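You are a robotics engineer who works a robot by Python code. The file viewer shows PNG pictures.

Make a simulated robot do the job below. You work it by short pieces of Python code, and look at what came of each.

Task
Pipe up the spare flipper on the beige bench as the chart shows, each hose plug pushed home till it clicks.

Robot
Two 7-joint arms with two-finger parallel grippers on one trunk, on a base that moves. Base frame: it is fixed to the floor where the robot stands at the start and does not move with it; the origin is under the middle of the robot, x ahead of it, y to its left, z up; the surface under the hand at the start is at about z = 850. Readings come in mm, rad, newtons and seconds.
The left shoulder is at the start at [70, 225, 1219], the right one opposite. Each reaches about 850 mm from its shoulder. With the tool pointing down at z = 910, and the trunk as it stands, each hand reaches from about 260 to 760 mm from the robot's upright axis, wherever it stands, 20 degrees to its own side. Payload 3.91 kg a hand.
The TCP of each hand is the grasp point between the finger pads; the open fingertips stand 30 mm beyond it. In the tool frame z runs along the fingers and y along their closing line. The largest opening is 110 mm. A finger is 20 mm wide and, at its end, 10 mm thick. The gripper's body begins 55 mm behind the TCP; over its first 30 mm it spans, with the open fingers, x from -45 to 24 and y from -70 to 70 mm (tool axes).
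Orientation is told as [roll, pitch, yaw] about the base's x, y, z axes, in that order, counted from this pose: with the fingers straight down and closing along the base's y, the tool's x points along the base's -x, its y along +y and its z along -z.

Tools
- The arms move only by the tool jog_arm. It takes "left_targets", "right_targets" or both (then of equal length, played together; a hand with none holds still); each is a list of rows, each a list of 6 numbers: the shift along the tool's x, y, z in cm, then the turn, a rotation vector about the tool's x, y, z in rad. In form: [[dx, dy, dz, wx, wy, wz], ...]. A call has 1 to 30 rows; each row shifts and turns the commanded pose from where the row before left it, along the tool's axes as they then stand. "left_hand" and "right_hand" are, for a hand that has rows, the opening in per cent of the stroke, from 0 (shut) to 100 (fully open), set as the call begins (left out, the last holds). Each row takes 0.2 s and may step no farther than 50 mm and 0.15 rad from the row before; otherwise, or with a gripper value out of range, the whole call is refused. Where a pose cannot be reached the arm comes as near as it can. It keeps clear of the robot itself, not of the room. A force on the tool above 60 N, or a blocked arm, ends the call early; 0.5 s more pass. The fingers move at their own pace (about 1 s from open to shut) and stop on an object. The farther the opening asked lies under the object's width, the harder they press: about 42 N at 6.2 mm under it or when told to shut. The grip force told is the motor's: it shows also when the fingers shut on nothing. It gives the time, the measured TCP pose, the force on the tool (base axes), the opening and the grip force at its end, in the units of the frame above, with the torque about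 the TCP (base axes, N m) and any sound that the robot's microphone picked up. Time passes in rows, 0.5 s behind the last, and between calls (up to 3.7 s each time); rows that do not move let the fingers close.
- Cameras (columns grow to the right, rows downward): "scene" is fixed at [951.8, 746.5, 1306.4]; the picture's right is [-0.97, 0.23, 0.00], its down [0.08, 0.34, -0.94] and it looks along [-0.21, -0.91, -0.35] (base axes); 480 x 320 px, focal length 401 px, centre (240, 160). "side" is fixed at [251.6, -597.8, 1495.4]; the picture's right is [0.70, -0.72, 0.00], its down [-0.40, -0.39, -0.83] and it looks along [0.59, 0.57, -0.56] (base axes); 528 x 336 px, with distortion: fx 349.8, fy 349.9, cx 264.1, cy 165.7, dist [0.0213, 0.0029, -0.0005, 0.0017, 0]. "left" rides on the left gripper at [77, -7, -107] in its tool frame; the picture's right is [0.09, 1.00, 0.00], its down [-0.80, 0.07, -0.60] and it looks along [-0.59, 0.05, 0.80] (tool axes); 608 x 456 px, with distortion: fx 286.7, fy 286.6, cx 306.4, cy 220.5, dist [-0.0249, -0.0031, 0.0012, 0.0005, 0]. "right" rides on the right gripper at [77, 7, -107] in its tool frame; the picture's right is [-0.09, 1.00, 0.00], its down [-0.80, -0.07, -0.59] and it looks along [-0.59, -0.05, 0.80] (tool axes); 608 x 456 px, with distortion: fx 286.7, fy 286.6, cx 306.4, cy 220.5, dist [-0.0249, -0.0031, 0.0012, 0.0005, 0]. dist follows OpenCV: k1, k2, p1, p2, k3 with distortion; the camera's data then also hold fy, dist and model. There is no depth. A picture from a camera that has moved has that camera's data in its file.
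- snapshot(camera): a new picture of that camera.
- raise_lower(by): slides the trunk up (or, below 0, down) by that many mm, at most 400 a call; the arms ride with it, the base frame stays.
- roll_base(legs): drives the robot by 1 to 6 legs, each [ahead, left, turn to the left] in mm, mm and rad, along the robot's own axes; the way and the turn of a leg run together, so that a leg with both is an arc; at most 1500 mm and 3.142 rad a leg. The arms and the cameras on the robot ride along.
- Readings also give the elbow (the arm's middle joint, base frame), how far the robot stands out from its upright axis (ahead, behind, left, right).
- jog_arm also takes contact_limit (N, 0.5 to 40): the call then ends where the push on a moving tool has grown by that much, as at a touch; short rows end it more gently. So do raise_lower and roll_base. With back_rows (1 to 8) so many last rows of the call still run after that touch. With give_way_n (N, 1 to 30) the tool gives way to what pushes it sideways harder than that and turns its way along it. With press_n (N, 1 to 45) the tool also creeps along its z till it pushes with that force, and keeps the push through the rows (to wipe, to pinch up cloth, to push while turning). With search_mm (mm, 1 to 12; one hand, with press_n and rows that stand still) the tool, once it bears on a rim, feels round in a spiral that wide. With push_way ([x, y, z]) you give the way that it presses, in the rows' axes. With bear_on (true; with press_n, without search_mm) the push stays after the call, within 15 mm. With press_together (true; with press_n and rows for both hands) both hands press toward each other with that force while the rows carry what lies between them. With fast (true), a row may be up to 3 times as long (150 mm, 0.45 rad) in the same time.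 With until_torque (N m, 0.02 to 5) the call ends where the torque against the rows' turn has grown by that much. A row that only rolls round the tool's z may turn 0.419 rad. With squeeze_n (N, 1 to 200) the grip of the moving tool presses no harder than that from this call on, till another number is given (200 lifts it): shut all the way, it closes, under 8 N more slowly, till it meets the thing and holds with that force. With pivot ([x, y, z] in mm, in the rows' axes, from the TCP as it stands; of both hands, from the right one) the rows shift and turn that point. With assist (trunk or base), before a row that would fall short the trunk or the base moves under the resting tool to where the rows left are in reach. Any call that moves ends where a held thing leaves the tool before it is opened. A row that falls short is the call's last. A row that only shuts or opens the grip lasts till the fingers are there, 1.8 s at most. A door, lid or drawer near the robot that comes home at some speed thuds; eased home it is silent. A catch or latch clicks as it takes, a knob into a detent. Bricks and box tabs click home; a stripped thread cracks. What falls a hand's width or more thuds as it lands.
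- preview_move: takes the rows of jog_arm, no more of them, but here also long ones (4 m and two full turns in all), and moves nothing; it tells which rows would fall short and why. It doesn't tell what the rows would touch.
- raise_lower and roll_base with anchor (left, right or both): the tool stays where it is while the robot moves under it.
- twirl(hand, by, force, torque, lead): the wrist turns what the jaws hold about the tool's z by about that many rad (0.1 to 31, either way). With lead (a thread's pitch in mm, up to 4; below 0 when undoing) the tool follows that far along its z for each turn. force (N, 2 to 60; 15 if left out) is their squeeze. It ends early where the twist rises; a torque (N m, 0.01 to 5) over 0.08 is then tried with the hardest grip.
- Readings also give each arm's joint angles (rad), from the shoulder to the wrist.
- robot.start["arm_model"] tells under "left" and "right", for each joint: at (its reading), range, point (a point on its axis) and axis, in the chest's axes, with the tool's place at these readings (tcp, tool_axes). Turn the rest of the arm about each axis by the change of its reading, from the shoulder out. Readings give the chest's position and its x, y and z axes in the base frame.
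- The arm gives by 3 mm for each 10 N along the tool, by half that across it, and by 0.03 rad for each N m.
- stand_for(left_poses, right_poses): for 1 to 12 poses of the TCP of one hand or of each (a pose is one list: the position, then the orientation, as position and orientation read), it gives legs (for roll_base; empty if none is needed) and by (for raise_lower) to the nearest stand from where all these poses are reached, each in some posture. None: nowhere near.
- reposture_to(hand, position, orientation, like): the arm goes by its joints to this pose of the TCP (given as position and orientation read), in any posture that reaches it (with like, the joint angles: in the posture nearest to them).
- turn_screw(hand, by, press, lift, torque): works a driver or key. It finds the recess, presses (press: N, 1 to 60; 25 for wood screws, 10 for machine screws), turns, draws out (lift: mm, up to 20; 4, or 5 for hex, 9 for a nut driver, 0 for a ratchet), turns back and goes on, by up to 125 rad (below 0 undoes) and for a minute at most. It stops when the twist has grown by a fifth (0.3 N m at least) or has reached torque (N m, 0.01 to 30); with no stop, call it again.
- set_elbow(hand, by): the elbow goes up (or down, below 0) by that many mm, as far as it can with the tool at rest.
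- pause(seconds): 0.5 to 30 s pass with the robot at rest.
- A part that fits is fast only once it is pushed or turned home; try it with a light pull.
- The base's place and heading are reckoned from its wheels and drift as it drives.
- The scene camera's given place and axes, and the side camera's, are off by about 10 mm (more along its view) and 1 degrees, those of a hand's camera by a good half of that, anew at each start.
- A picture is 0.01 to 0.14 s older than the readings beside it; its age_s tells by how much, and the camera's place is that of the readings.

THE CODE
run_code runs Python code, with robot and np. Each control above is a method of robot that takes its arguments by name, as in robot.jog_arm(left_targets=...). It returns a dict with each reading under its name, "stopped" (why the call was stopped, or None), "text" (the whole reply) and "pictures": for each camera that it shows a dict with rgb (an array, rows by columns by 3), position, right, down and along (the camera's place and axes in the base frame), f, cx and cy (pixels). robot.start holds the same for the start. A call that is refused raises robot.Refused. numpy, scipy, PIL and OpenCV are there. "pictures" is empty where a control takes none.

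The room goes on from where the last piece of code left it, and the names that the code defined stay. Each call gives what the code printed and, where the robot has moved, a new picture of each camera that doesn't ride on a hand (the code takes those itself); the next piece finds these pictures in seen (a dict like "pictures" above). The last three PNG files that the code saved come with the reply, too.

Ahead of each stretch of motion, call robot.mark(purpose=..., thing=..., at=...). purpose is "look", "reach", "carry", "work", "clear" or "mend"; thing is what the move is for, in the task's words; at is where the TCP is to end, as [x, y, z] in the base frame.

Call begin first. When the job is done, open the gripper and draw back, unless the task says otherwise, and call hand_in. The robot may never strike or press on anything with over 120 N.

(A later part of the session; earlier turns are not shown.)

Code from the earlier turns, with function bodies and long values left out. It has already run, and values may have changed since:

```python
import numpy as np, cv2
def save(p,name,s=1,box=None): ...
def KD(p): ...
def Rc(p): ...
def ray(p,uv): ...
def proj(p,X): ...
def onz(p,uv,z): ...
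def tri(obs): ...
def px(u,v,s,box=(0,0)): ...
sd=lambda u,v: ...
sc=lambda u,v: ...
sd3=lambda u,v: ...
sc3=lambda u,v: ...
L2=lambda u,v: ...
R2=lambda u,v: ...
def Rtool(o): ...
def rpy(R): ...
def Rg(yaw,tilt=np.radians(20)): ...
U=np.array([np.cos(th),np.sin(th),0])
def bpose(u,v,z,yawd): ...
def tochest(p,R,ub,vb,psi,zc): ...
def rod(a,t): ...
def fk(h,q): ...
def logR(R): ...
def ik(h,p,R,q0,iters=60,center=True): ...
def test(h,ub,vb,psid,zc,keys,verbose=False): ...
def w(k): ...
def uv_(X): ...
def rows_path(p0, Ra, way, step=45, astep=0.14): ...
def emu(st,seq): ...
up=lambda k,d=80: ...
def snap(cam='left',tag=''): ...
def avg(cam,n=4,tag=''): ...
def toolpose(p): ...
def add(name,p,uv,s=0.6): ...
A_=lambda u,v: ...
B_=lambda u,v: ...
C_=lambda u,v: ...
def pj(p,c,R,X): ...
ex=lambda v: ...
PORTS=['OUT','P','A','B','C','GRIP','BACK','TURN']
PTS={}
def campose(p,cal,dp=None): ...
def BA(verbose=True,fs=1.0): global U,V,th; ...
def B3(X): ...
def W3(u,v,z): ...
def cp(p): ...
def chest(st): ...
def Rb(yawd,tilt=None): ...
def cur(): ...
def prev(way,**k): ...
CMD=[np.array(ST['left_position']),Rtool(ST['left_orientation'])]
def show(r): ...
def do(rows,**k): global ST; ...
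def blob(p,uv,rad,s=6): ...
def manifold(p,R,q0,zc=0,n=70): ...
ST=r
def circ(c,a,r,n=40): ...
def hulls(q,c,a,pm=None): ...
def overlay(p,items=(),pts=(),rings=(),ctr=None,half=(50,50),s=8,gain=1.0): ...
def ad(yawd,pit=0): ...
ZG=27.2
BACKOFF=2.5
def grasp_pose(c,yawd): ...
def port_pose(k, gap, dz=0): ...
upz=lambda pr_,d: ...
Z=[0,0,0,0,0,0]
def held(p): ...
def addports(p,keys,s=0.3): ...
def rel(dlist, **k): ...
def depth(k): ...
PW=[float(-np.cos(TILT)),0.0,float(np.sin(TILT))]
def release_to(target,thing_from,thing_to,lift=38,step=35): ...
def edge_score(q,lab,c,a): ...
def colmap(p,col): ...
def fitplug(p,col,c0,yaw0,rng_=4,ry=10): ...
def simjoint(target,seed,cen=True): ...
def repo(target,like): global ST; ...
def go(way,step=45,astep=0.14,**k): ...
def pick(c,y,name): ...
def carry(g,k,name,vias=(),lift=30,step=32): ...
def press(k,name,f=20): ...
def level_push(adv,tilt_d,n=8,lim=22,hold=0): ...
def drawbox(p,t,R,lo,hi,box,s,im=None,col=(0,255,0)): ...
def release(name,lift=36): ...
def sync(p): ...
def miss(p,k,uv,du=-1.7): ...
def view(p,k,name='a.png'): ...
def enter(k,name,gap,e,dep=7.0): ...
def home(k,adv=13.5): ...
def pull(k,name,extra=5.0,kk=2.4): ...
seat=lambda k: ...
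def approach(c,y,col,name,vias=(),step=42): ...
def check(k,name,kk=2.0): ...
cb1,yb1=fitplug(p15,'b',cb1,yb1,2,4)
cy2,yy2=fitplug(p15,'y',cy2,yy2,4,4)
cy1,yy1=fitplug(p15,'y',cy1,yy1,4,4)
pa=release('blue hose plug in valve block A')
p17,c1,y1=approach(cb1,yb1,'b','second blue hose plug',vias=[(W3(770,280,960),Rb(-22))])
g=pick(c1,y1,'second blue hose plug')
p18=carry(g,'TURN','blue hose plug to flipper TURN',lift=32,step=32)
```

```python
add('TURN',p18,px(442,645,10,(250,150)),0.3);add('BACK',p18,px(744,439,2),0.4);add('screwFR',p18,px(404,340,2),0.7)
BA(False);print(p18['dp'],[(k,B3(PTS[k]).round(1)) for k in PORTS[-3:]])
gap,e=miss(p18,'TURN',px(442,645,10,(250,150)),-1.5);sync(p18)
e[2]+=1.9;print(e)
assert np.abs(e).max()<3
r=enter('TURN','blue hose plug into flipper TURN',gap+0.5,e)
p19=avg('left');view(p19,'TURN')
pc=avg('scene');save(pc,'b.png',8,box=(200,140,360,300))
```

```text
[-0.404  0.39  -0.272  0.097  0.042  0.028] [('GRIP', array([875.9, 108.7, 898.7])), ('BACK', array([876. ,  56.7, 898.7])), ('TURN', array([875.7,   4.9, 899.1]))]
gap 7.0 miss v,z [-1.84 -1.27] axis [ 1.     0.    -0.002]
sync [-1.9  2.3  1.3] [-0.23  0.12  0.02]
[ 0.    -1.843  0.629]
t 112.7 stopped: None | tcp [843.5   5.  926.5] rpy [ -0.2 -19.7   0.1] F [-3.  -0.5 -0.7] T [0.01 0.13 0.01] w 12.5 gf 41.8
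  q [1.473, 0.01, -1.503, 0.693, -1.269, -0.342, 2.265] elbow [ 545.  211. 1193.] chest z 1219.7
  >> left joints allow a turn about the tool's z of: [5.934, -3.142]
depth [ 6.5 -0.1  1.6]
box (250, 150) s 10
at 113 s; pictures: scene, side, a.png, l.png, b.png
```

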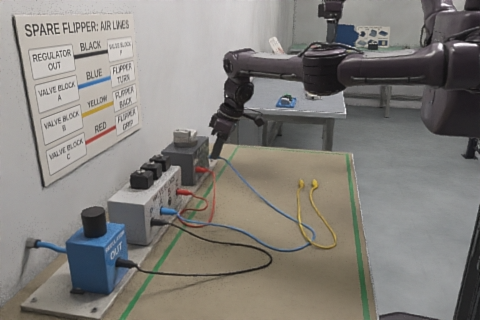

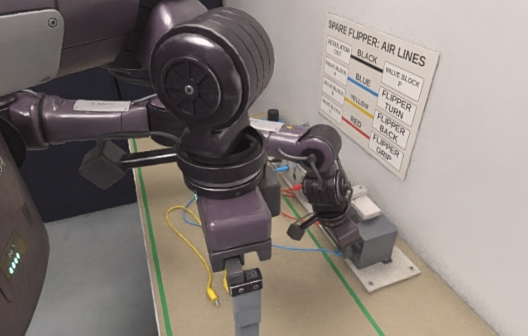

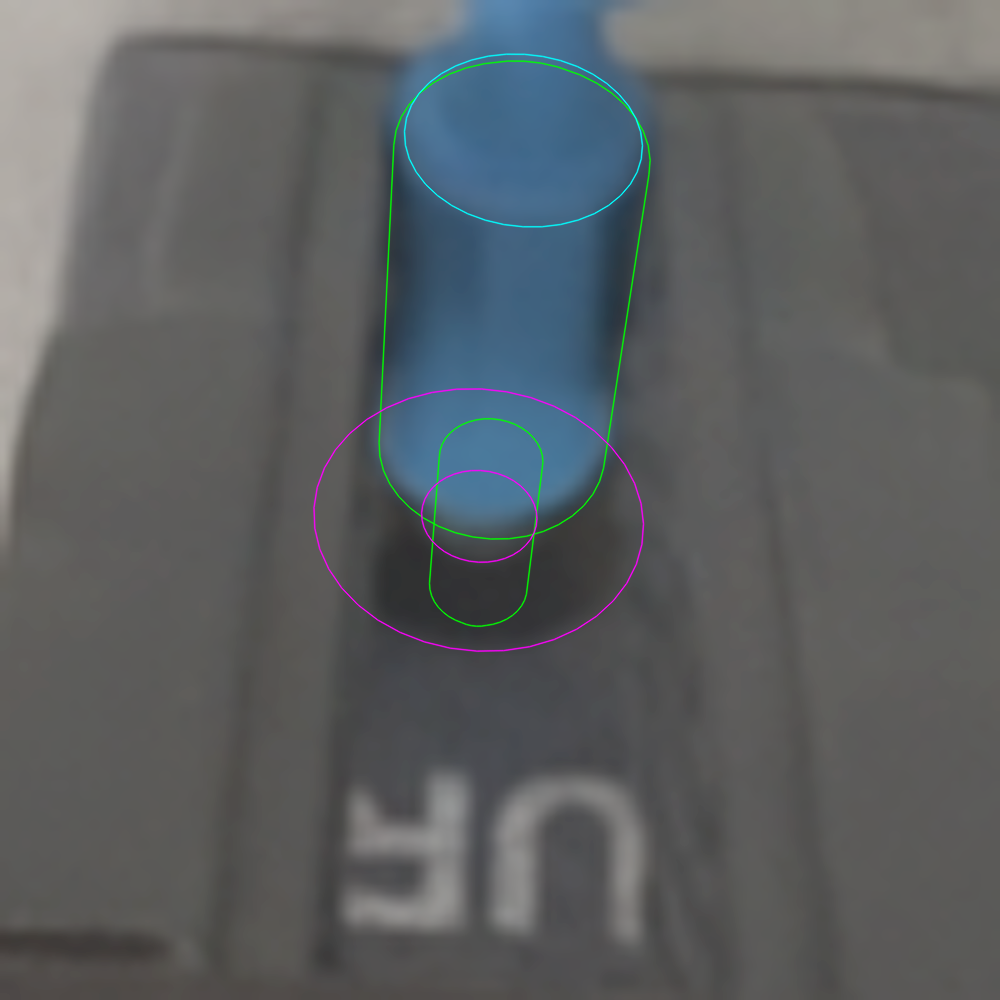

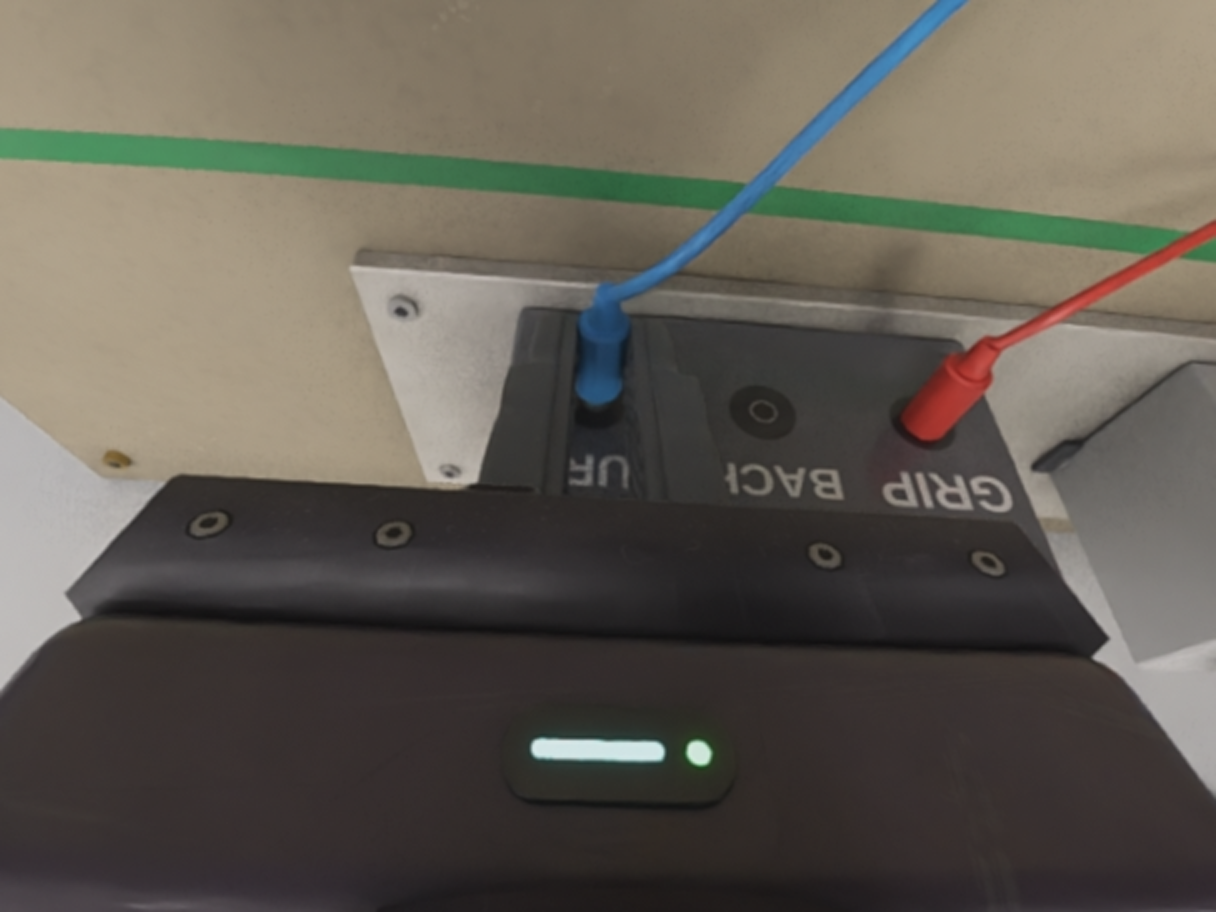

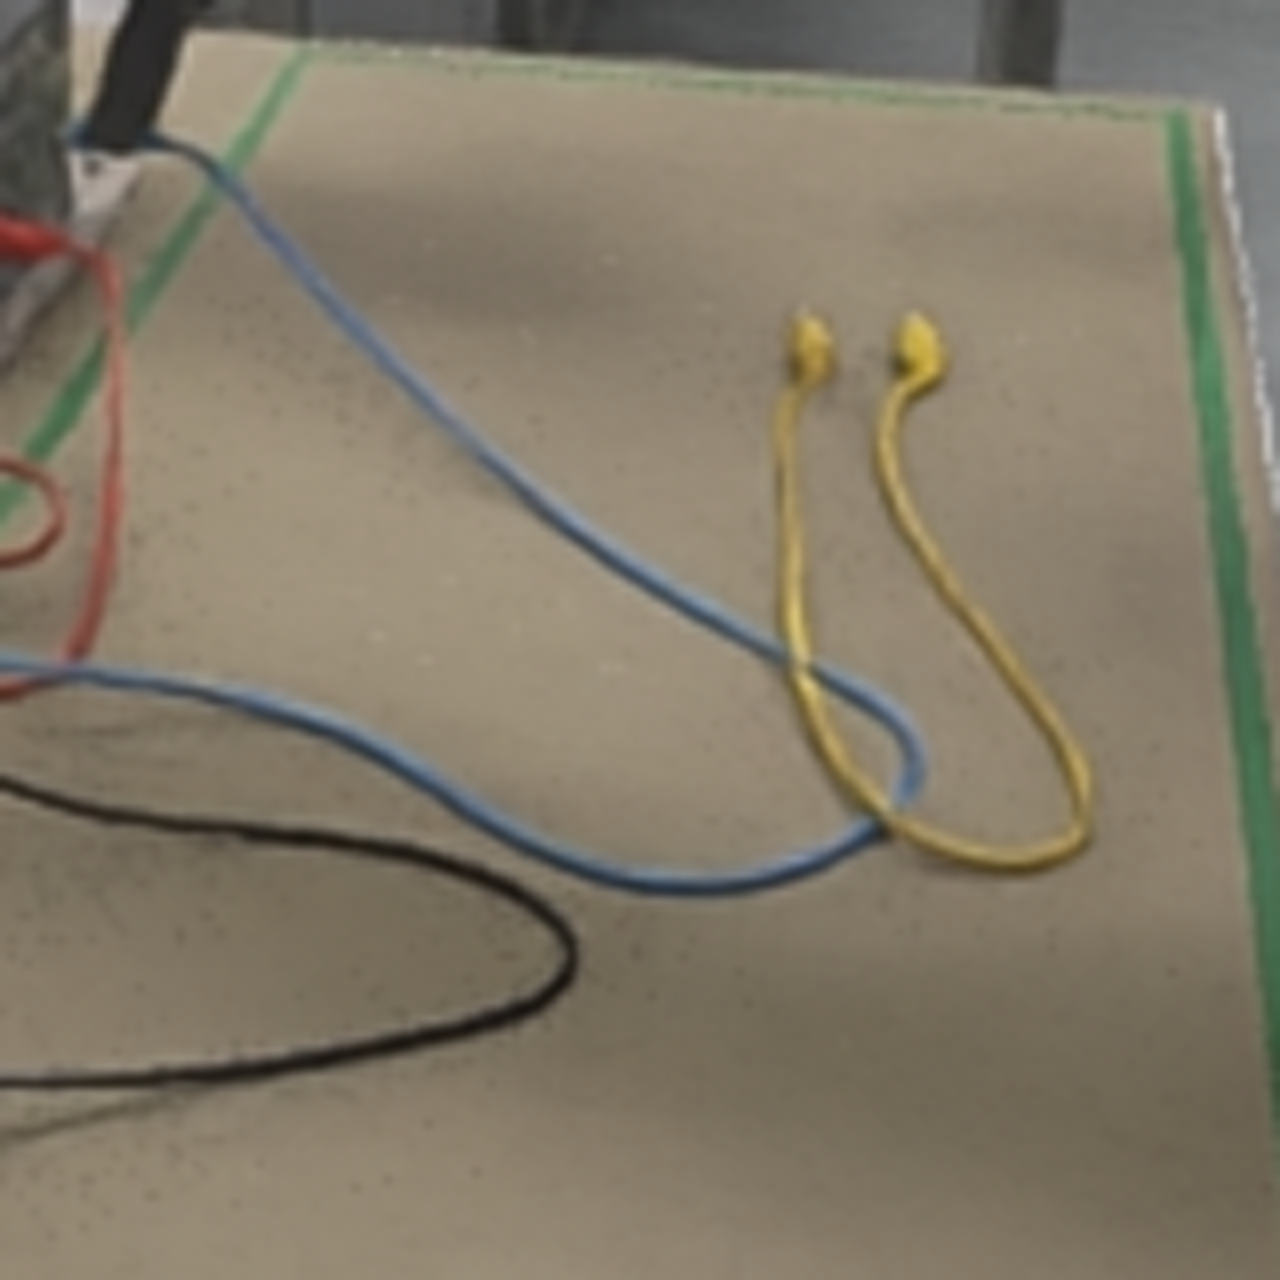

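```python
r=home('TURN',13.0)
p20=avg('left');view(p20,'TURN')
```

```text
t 114.7 stopped: None | tcp [850.1   4.6 927.3] rpy [  0.  -20.5  -0.2] F [-9.9  1.   1.9] T [-0.02  0.23  0.02] w 12.5 gf 42.5
  q [1.475, -0.019, -1.513, 0.628, -1.243, -0.335, 2.227] elbow [ 545.  201. 1191.] chest z 1220.7
  >> left joints allow a turn about the tool's z of: [5.934, -3.142]
  >> heard: snap
depth [13.5 -0.5  3. ]
box (250, 150) s 10
at 115 s; pictures: scene, side, a.png, l.png
```

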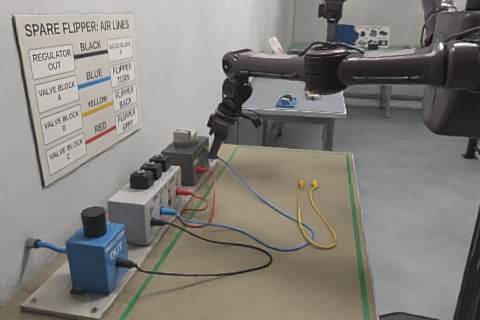

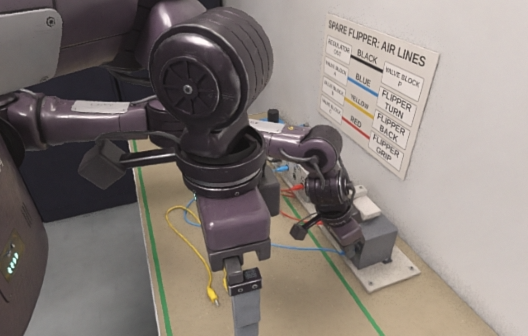

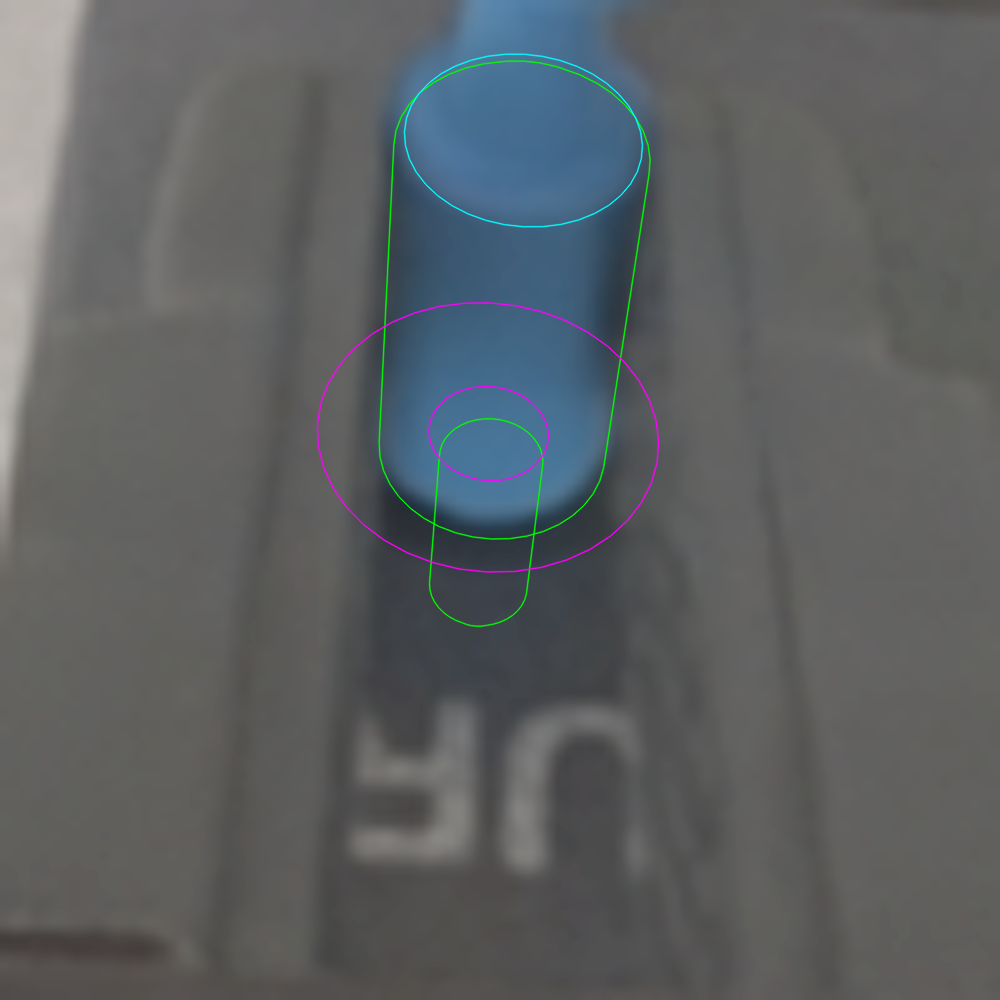

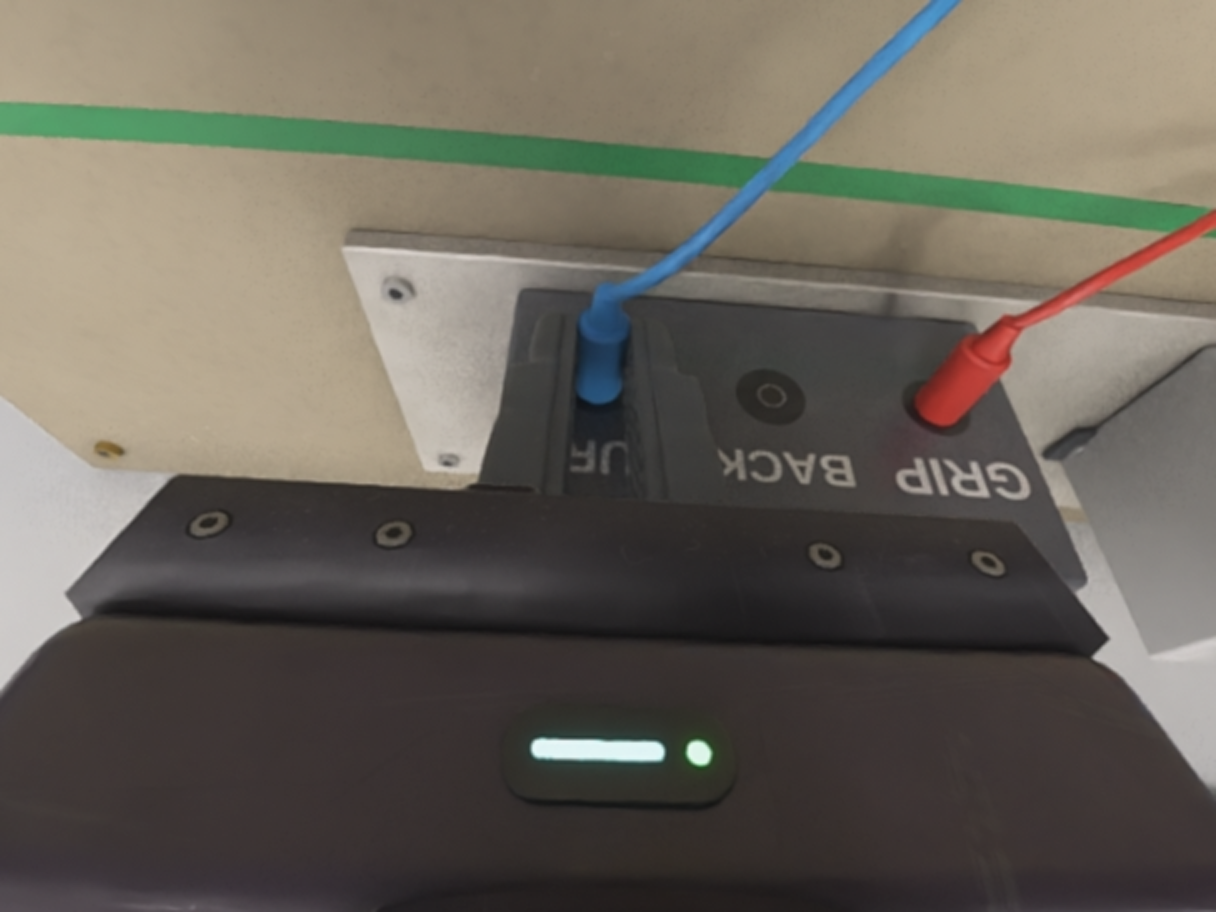

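```python
check('TURN','blue hose plug in flipper TURN',1.8)
pa=release('blue hose plug in flipper TURN');save(pa,'b.png',2);sync(pa)
p21,c1,y1=approach(cy2,yy2,'y','yellow hose plug',vias=[(W3(750,20,958),Rb(-28))])
```

```text
t 116.1 stopped: None | tcp [849.8   4.5 926.8] rpy [ -0.1 -21.3   0.1] F [ 5.3  0.2 -0.9] T [ 0.02 -0.07  0.02] w 12.5 gf 42.1
  q [1.47, 0.017, -1.506, 0.705, -1.243, -0.363, 2.265] elbow [ 545.  210. 1192.] chest z 1219.3
  >> left joints allow a turn about the tool's z of: [5.934, -3.142]
depth [13.5 -0.5  3. ] -> [13.5 -0.3  3.1]
t 118.5 stopped: None | tcp [833.7   4.7 961.5] rpy [ -0.2 -20.    0. ] F [-1.1  0.5 -0.9] T [-0.02 -0.01 -0.03] w 31.5 gf 0.0
  q [1.513, 0.052, -1.454, 0.798, -1.354, -0.372, 2.332] elbow [ 549.  221. 1205.] chest z 1220.6
  >> left joints allow a turn about the tool's z of: [5.934, -3.491]
sync [-0.4  0.1 -1.2] [-0.18 -0.06  0.02]
t 121.7 stopped: None | tcp [590.2  58.8 925.1] rpy [ -0.3 -19.8 -79.4] F [0. 0. 0.] T [ 0.03 -0.01  0.01] w 31.5 gf 0.0
  q [1.459, 0.759, -1.602, 2.016, -1.159, -0.091, 1.48] elbow [ 493.  421. 1194.] chest z 1221.5
  >> left joints allow a turn about the tool's z of: [4.712, -1.571]
sync [0.4 1.9 1. ] [0.09 0.37 0.11]
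fit [592.2  44.3 857. ] -79.6 -0.175
box (250, 83) s 7
at 122 s; pictures: scene, side, b.png, l.png, a.png
```

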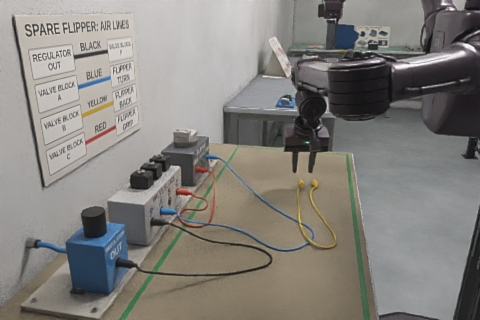

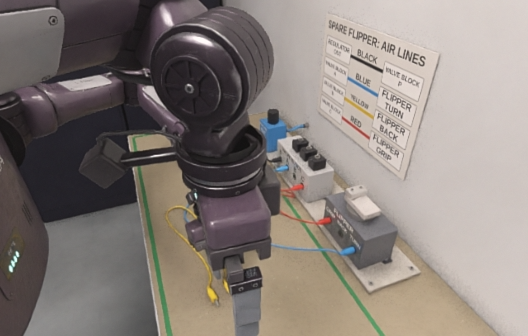

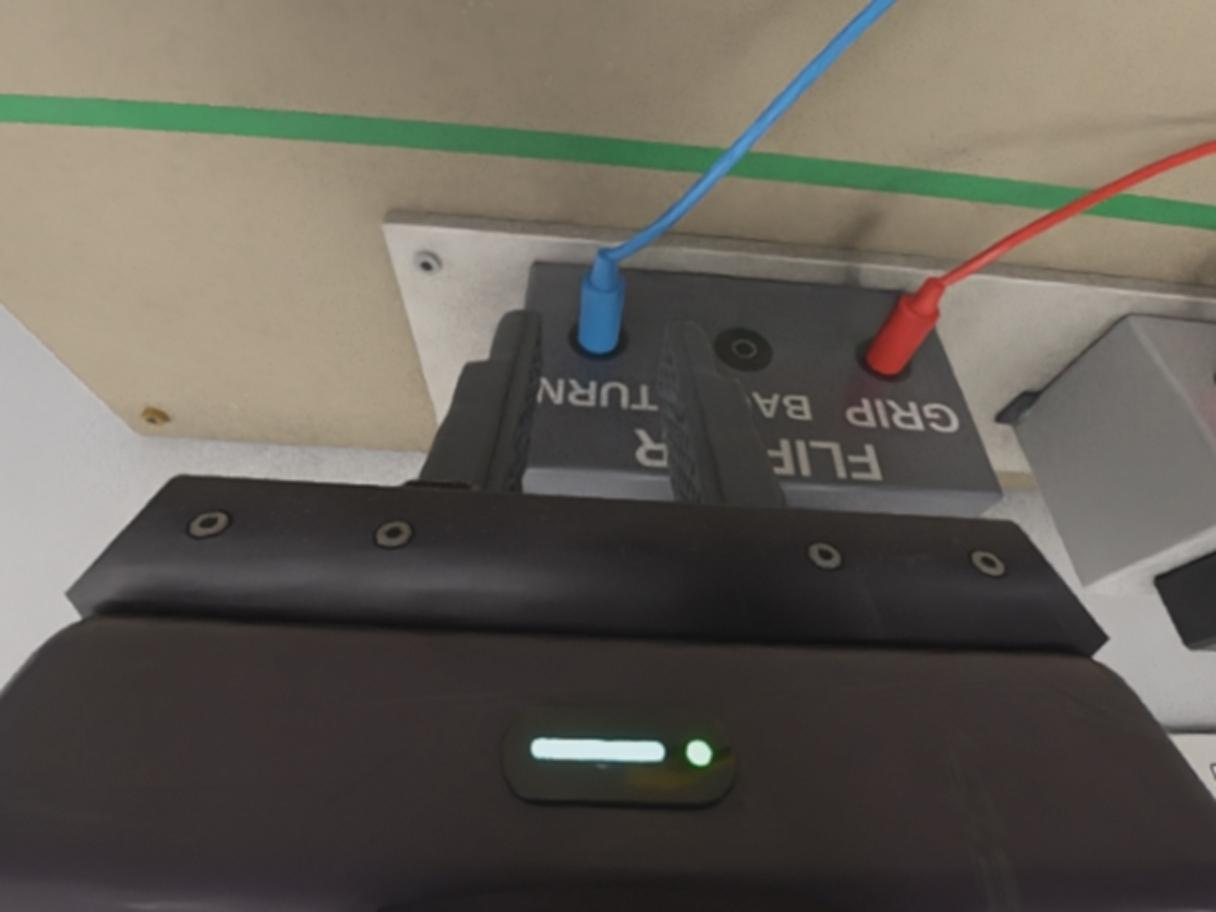

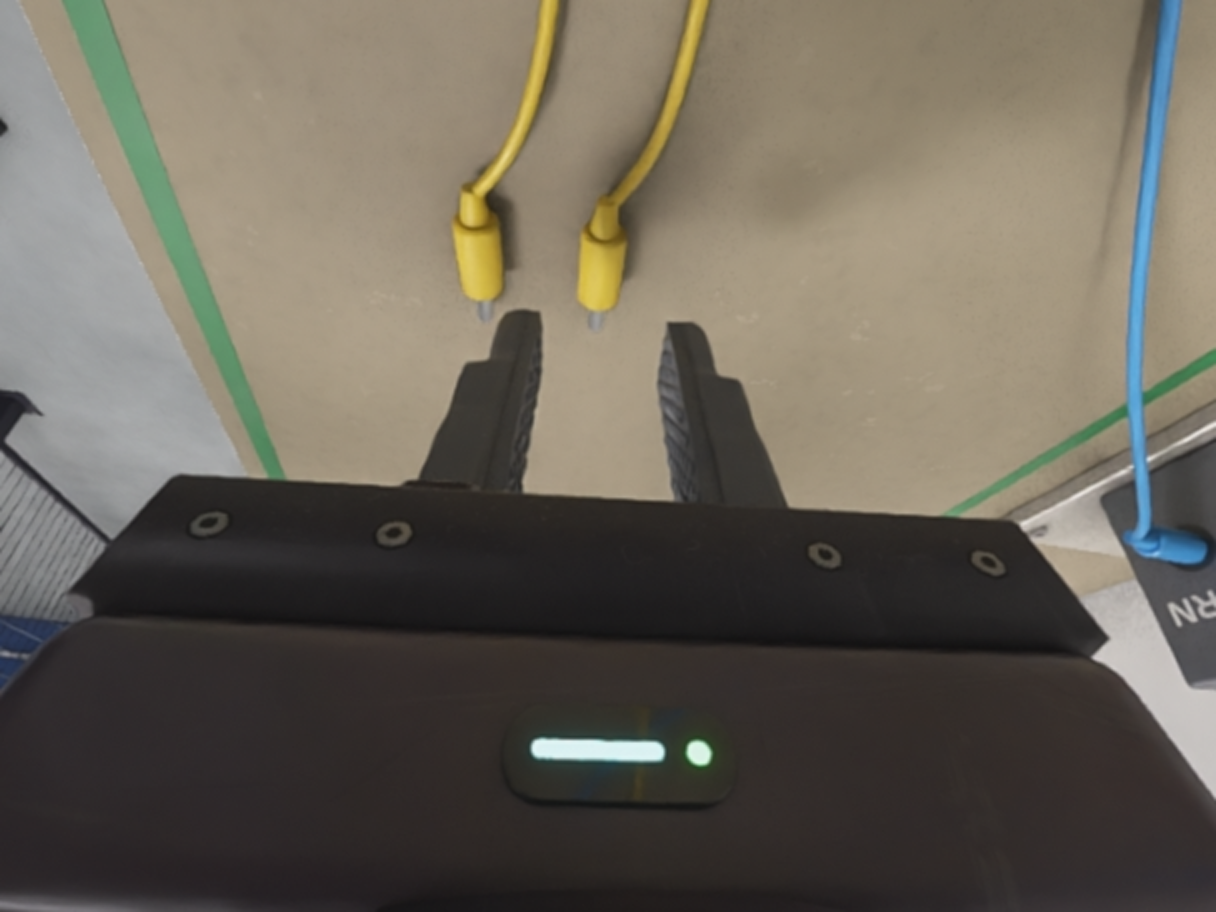

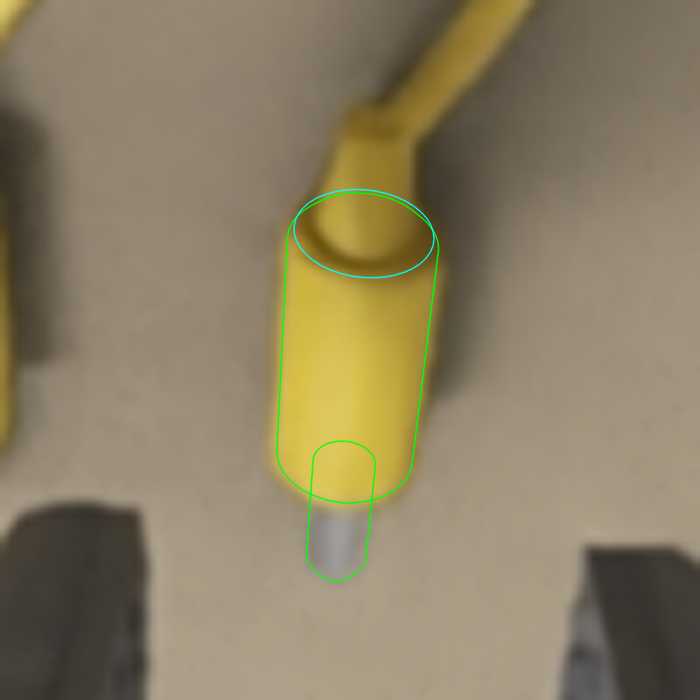

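```python
def pick(c,y,name):
    g=grasp_pose(c,y)
    robot.mark(purpose='reach',thing=name,at=list(map(float,g[0])))
    go([upz(g,16),upz(g,5),g],step=18)
    assert np.linalg.norm(ST['left_contact_force'])<6
    p=snap('left');z=toolpose(p)[0][2];dz=882.5-z;print('z',round(z,1))
    if dz<-0.8 and ST['left_contact_force'][2]<1.2:
        rel([(0,0,max(dz,-2.5)),(0,0,0),(0,0,0),(0,0,0)],left_hand=0)
        if ST['left_gripper_force']<30: do([Z])
    else: do([Z],left_hand=0)
    assert 11<ST['left_width']<14.5
    return g
cy1,yy1=fitplug(p21,'y',cy1,yy1,4,4)
g=pick(c1,y1,'yellow hose plug')
p22=carry(g,'B','yellow hose plug to valve block B',vias=[(W3(745,280,938),Rb(-16))],lift=34,step=36)
view(p22,'B')
```

```text
fit [554.4  37.4 857. ] -79.1 -0.162
t 122.7 stopped: None | tcp [588.9  54.5 883.1] rpy [  0.1 -19.9 -79.6] F [ 0.2  0.2 -0.3] T [0.   0.01 0.02] w 31.5 gf 0.0
  q [1.377, 0.731, -1.649, 1.962, -1.08, -0.175, 1.414] elbow [ 498.  414. 1177.] chest z 1221.5
  >> left joints allow a turn about the tool's z of: [4.712, -1.571]
z 883.6
t 123.6 stopped: None | tcp [588.8  54.6 881.9] rpy [ -0.1 -19.9 -79.6] F [-0.1 -0.   0. ] T [0.03 0.03 0.01] w 12.2 gf 42.2
  q [1.375, 0.733, -1.649, 1.962, -1.079, -0.175, 1.412] elbow [ 498.  414. 1177.] chest z 1221.5
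  >> left joints allow a turn about the tool's z of: [4.712, -1.571]
t 126.6 stopped: None | tcp [829.1 306.3 926.2] rpy [ -0.1 -20.4   0.2] F [-0.7  0.6 -0.1] T [0.03 0.01 0.  ] w 12.2 gf 42.1
  q [1.466, 0.829, -1.557, 1.251, -1.166, -0.215, 2.03] elbow [ 484.  437. 1201.] chest z 1224.7
  >> left joints allow a turn about the tool's z of: [5.411, -1.047]
box (250, 150) s 10
at 127 s; pictures: scene, side, a.png, l.png
```

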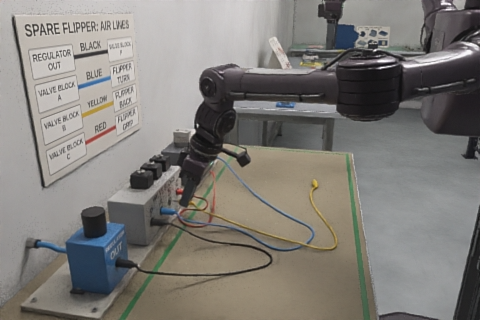

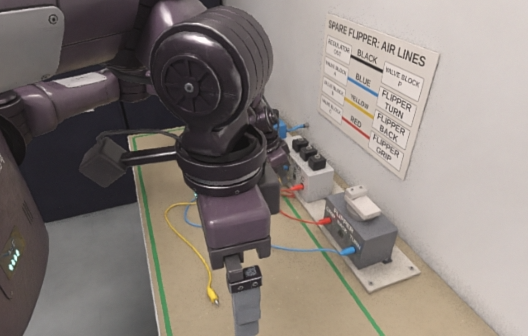

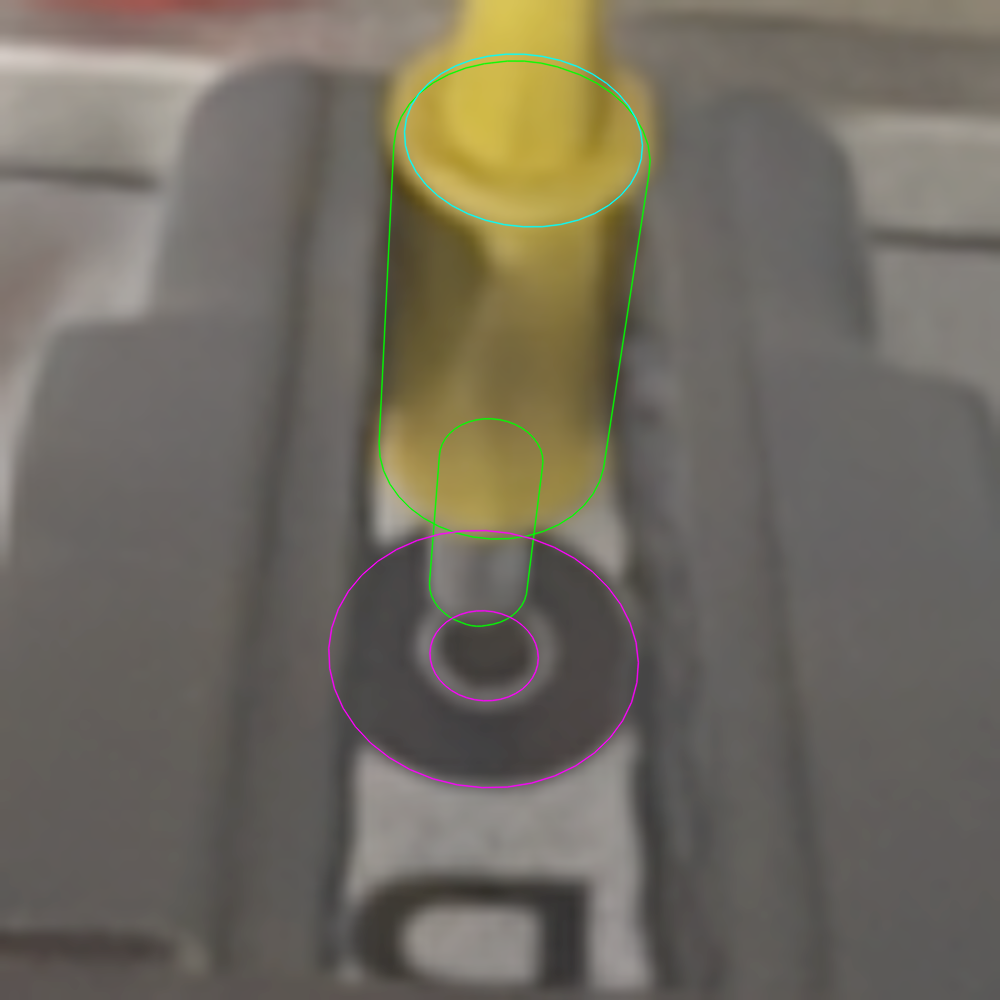

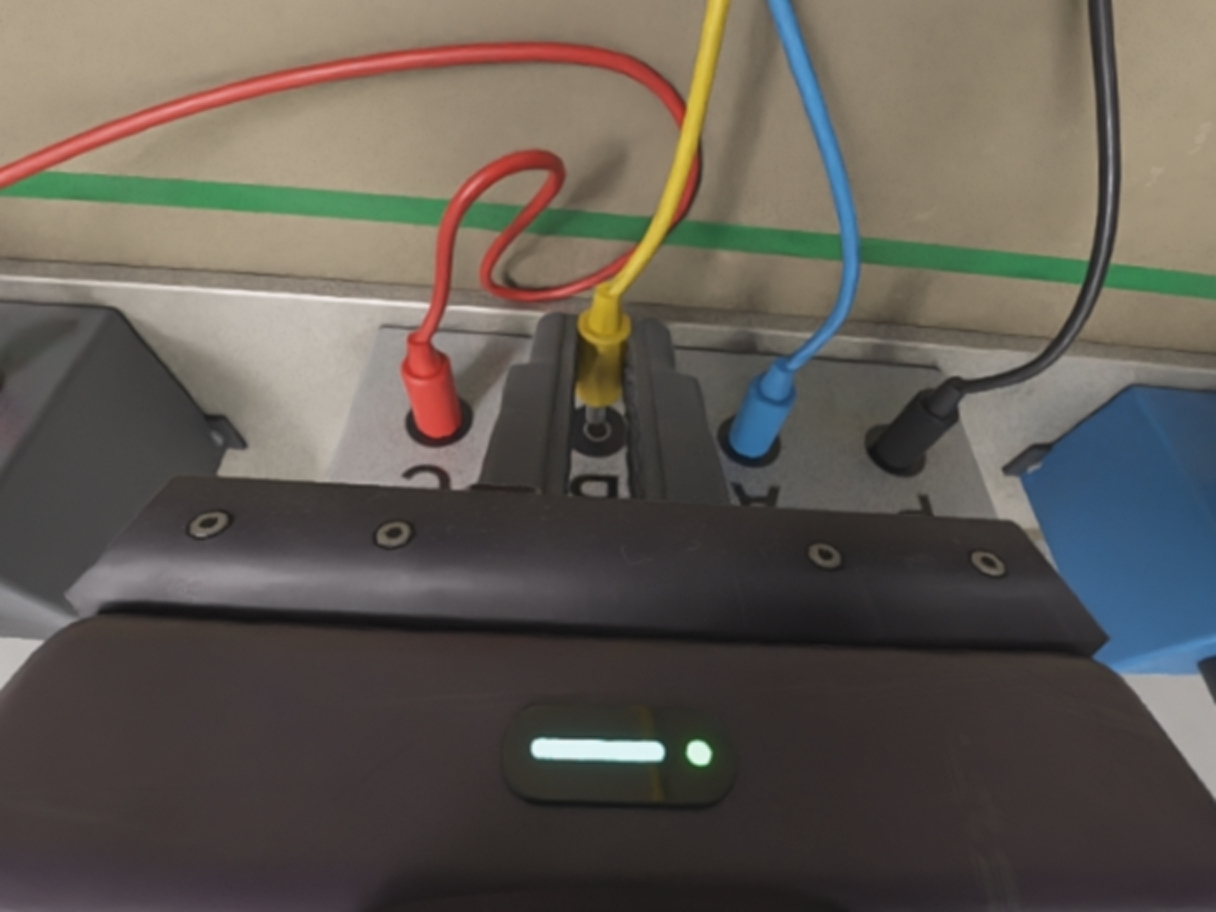

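```python
add('B',p22,px(487,652,10,(250,150)),0.3)
gap,e=miss(p22,'B',px(487,652,10,(250,150)),-1.5);sync(p22)
e[2]+=0.6;print(e)
assert np.abs(e).max()<3
r=enter('B','yellow hose plug into valve block B',gap+1.0,e)
if not r['stopped']: r=home('B',15.0)
```

```text
gap 6.6 miss v,z [ 1.04 -0.65] axis [1.    0.004 0.007]
sync [-1.8 -1.1 -0.1] [-0.12 -0.39  0.25]
[-0.     1.044 -0.051]
t 128.4 stopped: stopped in row 6 (left hand): the force on the tool changed by as much as was asked; the commanded pose now lies on the row's line, as far along as the tool got | tcp [839.4 305.5 925. ] rpy [ -0.2 -20.   -0. ] F [ 0.6 -0.7 -3.7] T [-0.05  0.09 -0.06] w 12.2 gf 42.0
  q [1.47, 0.796, -1.557, 1.185, -1.168, -0.195, 1.995] elbow [ 489.  432. 1200.] chest z 1224.0
  >> left joints allow a turn about the tool's z of: [5.411, -1.047]
  >> stopped in row 6 (left hand): the force on the tool changed by as much as was asked; the commanded pose now lies on the row's line, as far along as the tool got
depth [ 2.3 -1.6  0.6]
at 128 s; pictures: scene, side
```

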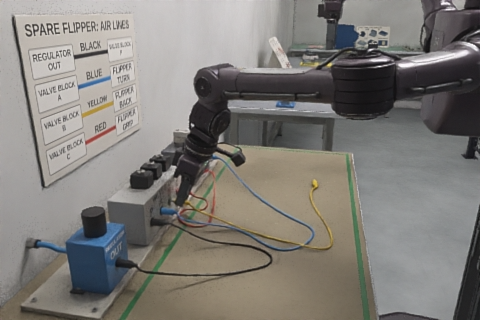

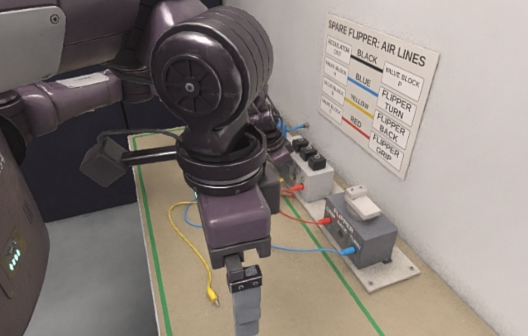

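```python
p23=avg('left');view(p23,'B');print(B3(toolpose(p23)[0]),B3(toolpose(p22)[0]))
```

```text
box (250, 150) s 10
[839.12  306.276 925.63 ] [828.761 305.875 925.513]
at 128 s; pictures: a.png, l.png
```

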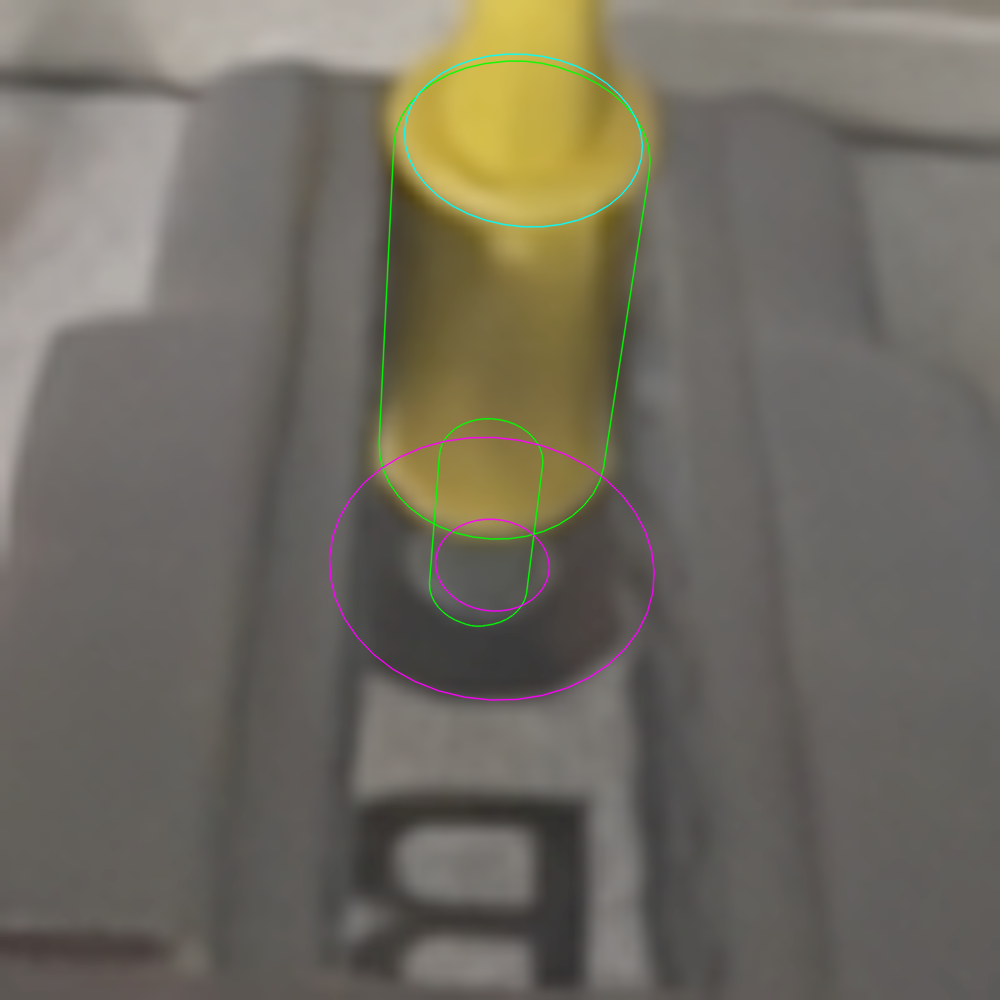

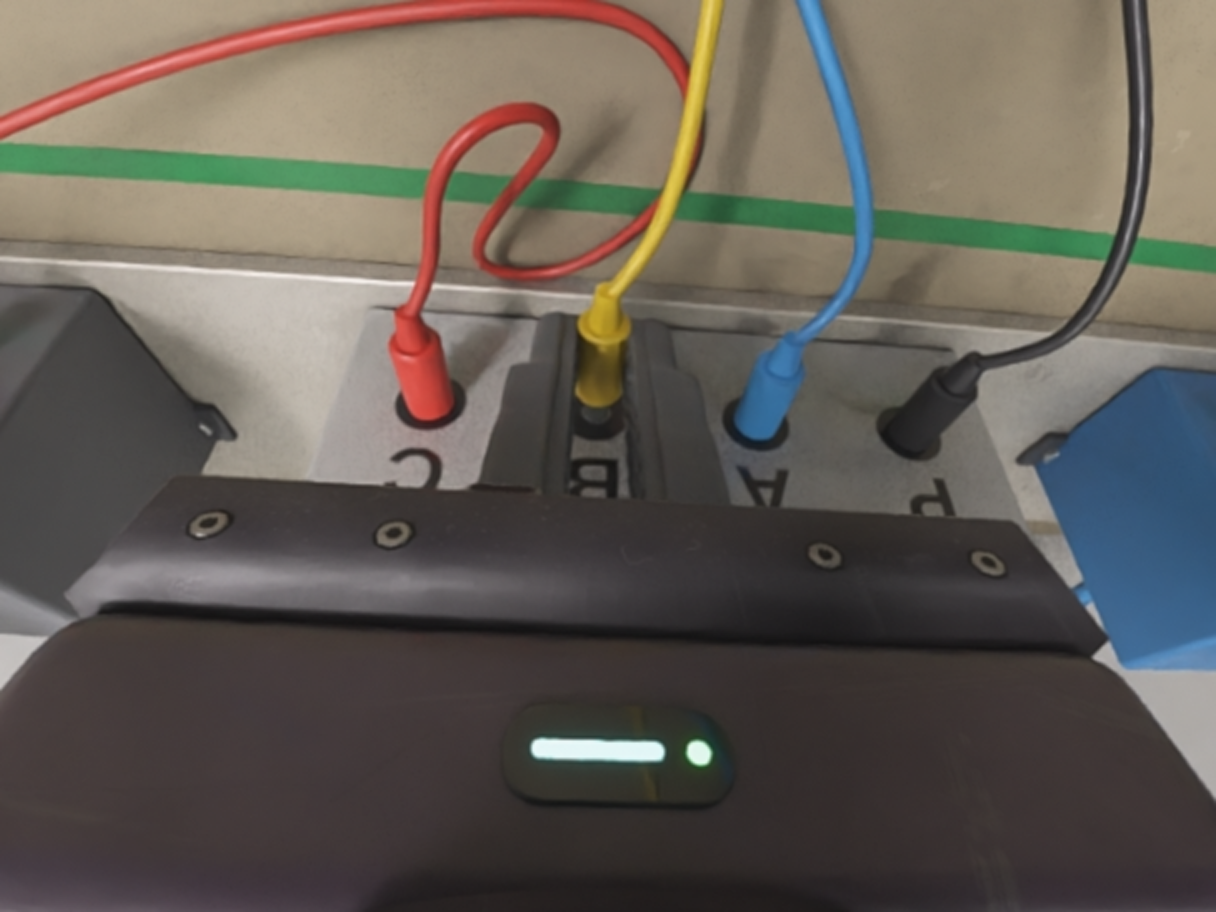

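```python
def level_push(adv,tilt_d,n=8,lim=22,dz=0):
    p0,Ra=CMD[0].copy(),CMD[1].copy()
    piv_t=np.array([0,0,ZG])+(BACKOFF+13)*np.array(PW)
    piv=p0+Ra@piv_t;R1=Rb(0,np.radians(tilt_d));rv=logR(R1@Ra.T);way=[]
    for i in range(1,n+1):
        s=i/n;R=ex(rv*min(1,s*1.3))@Ra;way.append((piv+U*adv*s+np.array([0,0,dz*min(1,s*5)])-R@piv_t,R))
    return do(rows_path(p0,Ra,way),contact_limit=lim)
r=level_push(19.5,21,n=11,lim=27,dz=-0.8);print(depth('B'))
```

```text
t 130.9 stopped: None | tcp [851.  307.1 925. ] rpy [  0.2 -19.7  -0.2] F [-16.8  -0.9   0.2] T [-0.07  0.5  -0.08] w 12.2 gf 42.0
  q [1.473, 0.731, -1.562, 1.068, -1.169, -0.173, 1.95] elbow [ 498.  415. 1201.] chest z 1224.6
  >> left joints allow a turn about the tool's z of: [5.411, -1.222]
  >> heard: snap
[13.8  0.2  0.4]
at 131 s; pictures: scene, side
```

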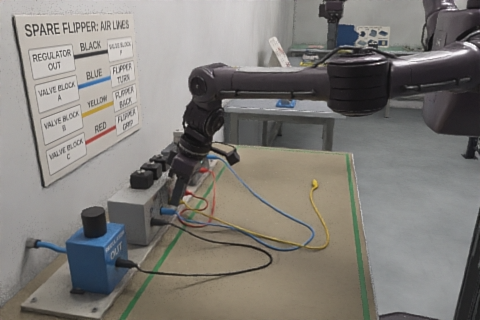

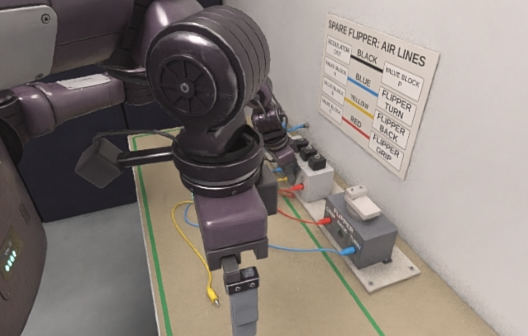

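```python
check('B','yellow hose plug in valve block B',2.15)
pa=release('yellow hose plug in valve block B');save(pa,'b.png',2);sync(pa)
p24,c1,y1=approach(cy1,yy1,'y','second yellow hose plug',vias=[(W3(750,240,960),Rb(-20))])
```

```text
t 132.6 stopped: None | tcp [850.  306.5 925.1] rpy [  0.1 -21.    0.1] F [ 6.6 -1.7 -5.8] T [-0.05  0.11 -0.03] w 12.2 gf 42.3
  q [1.464, 0.777, -1.548, 1.15, -1.152, -0.206, 1.979] elbow [ 490.  428. 1199.] chest z 1224.8
  >> left joints allow a turn about the tool's z of: [5.411, -1.222]
depth [13.8  0.2  0.4] -> [13.4 -0.3  1.4]
t 135.8 stopped: None | tcp [833.5 306.1 961.9] rpy [ -0.2 -20.3   0.1] F [ 0.6 -0.1  0.2] T [0.03 0.01 0.03] w 32.1 gf 0.0
  q [1.515, 0.822, -1.508, 1.234, -1.257, -0.208, 2.023] elbow [ 482.  435. 1213.] chest z 1224.2
  >> left joints allow a turn about the tool's z of: [5.411, -1.047]
sync [-0.5  0.6  1.3] [-0.12 -0.29  0.13]
t 139.1 stopped: None | tcp [551.9  49.5 922.8] rpy [ -0.1 -19.5 -79. ] F [-0.2 -0.1 -0.3] T [-0.01 -0.03 -0.05] w 32.1 gf 0.0
  q [1.414, 0.749, -1.574, 2.122, -1.189, -0.171, 1.583] elbow [ 494.  418. 1187.] chest z 1223.2
  >> left joints allow a turn about the tool's z of: [4.712, -1.396]
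sync [ 0.7  0.5 -1.9] [0.44 0.23 0.05]
fit [552.7  38.3 857. ] -80.8 -0.17
box (248, 81) s 7
at 139 s; pictures: scene, side, b.png, l.png, a.png
```

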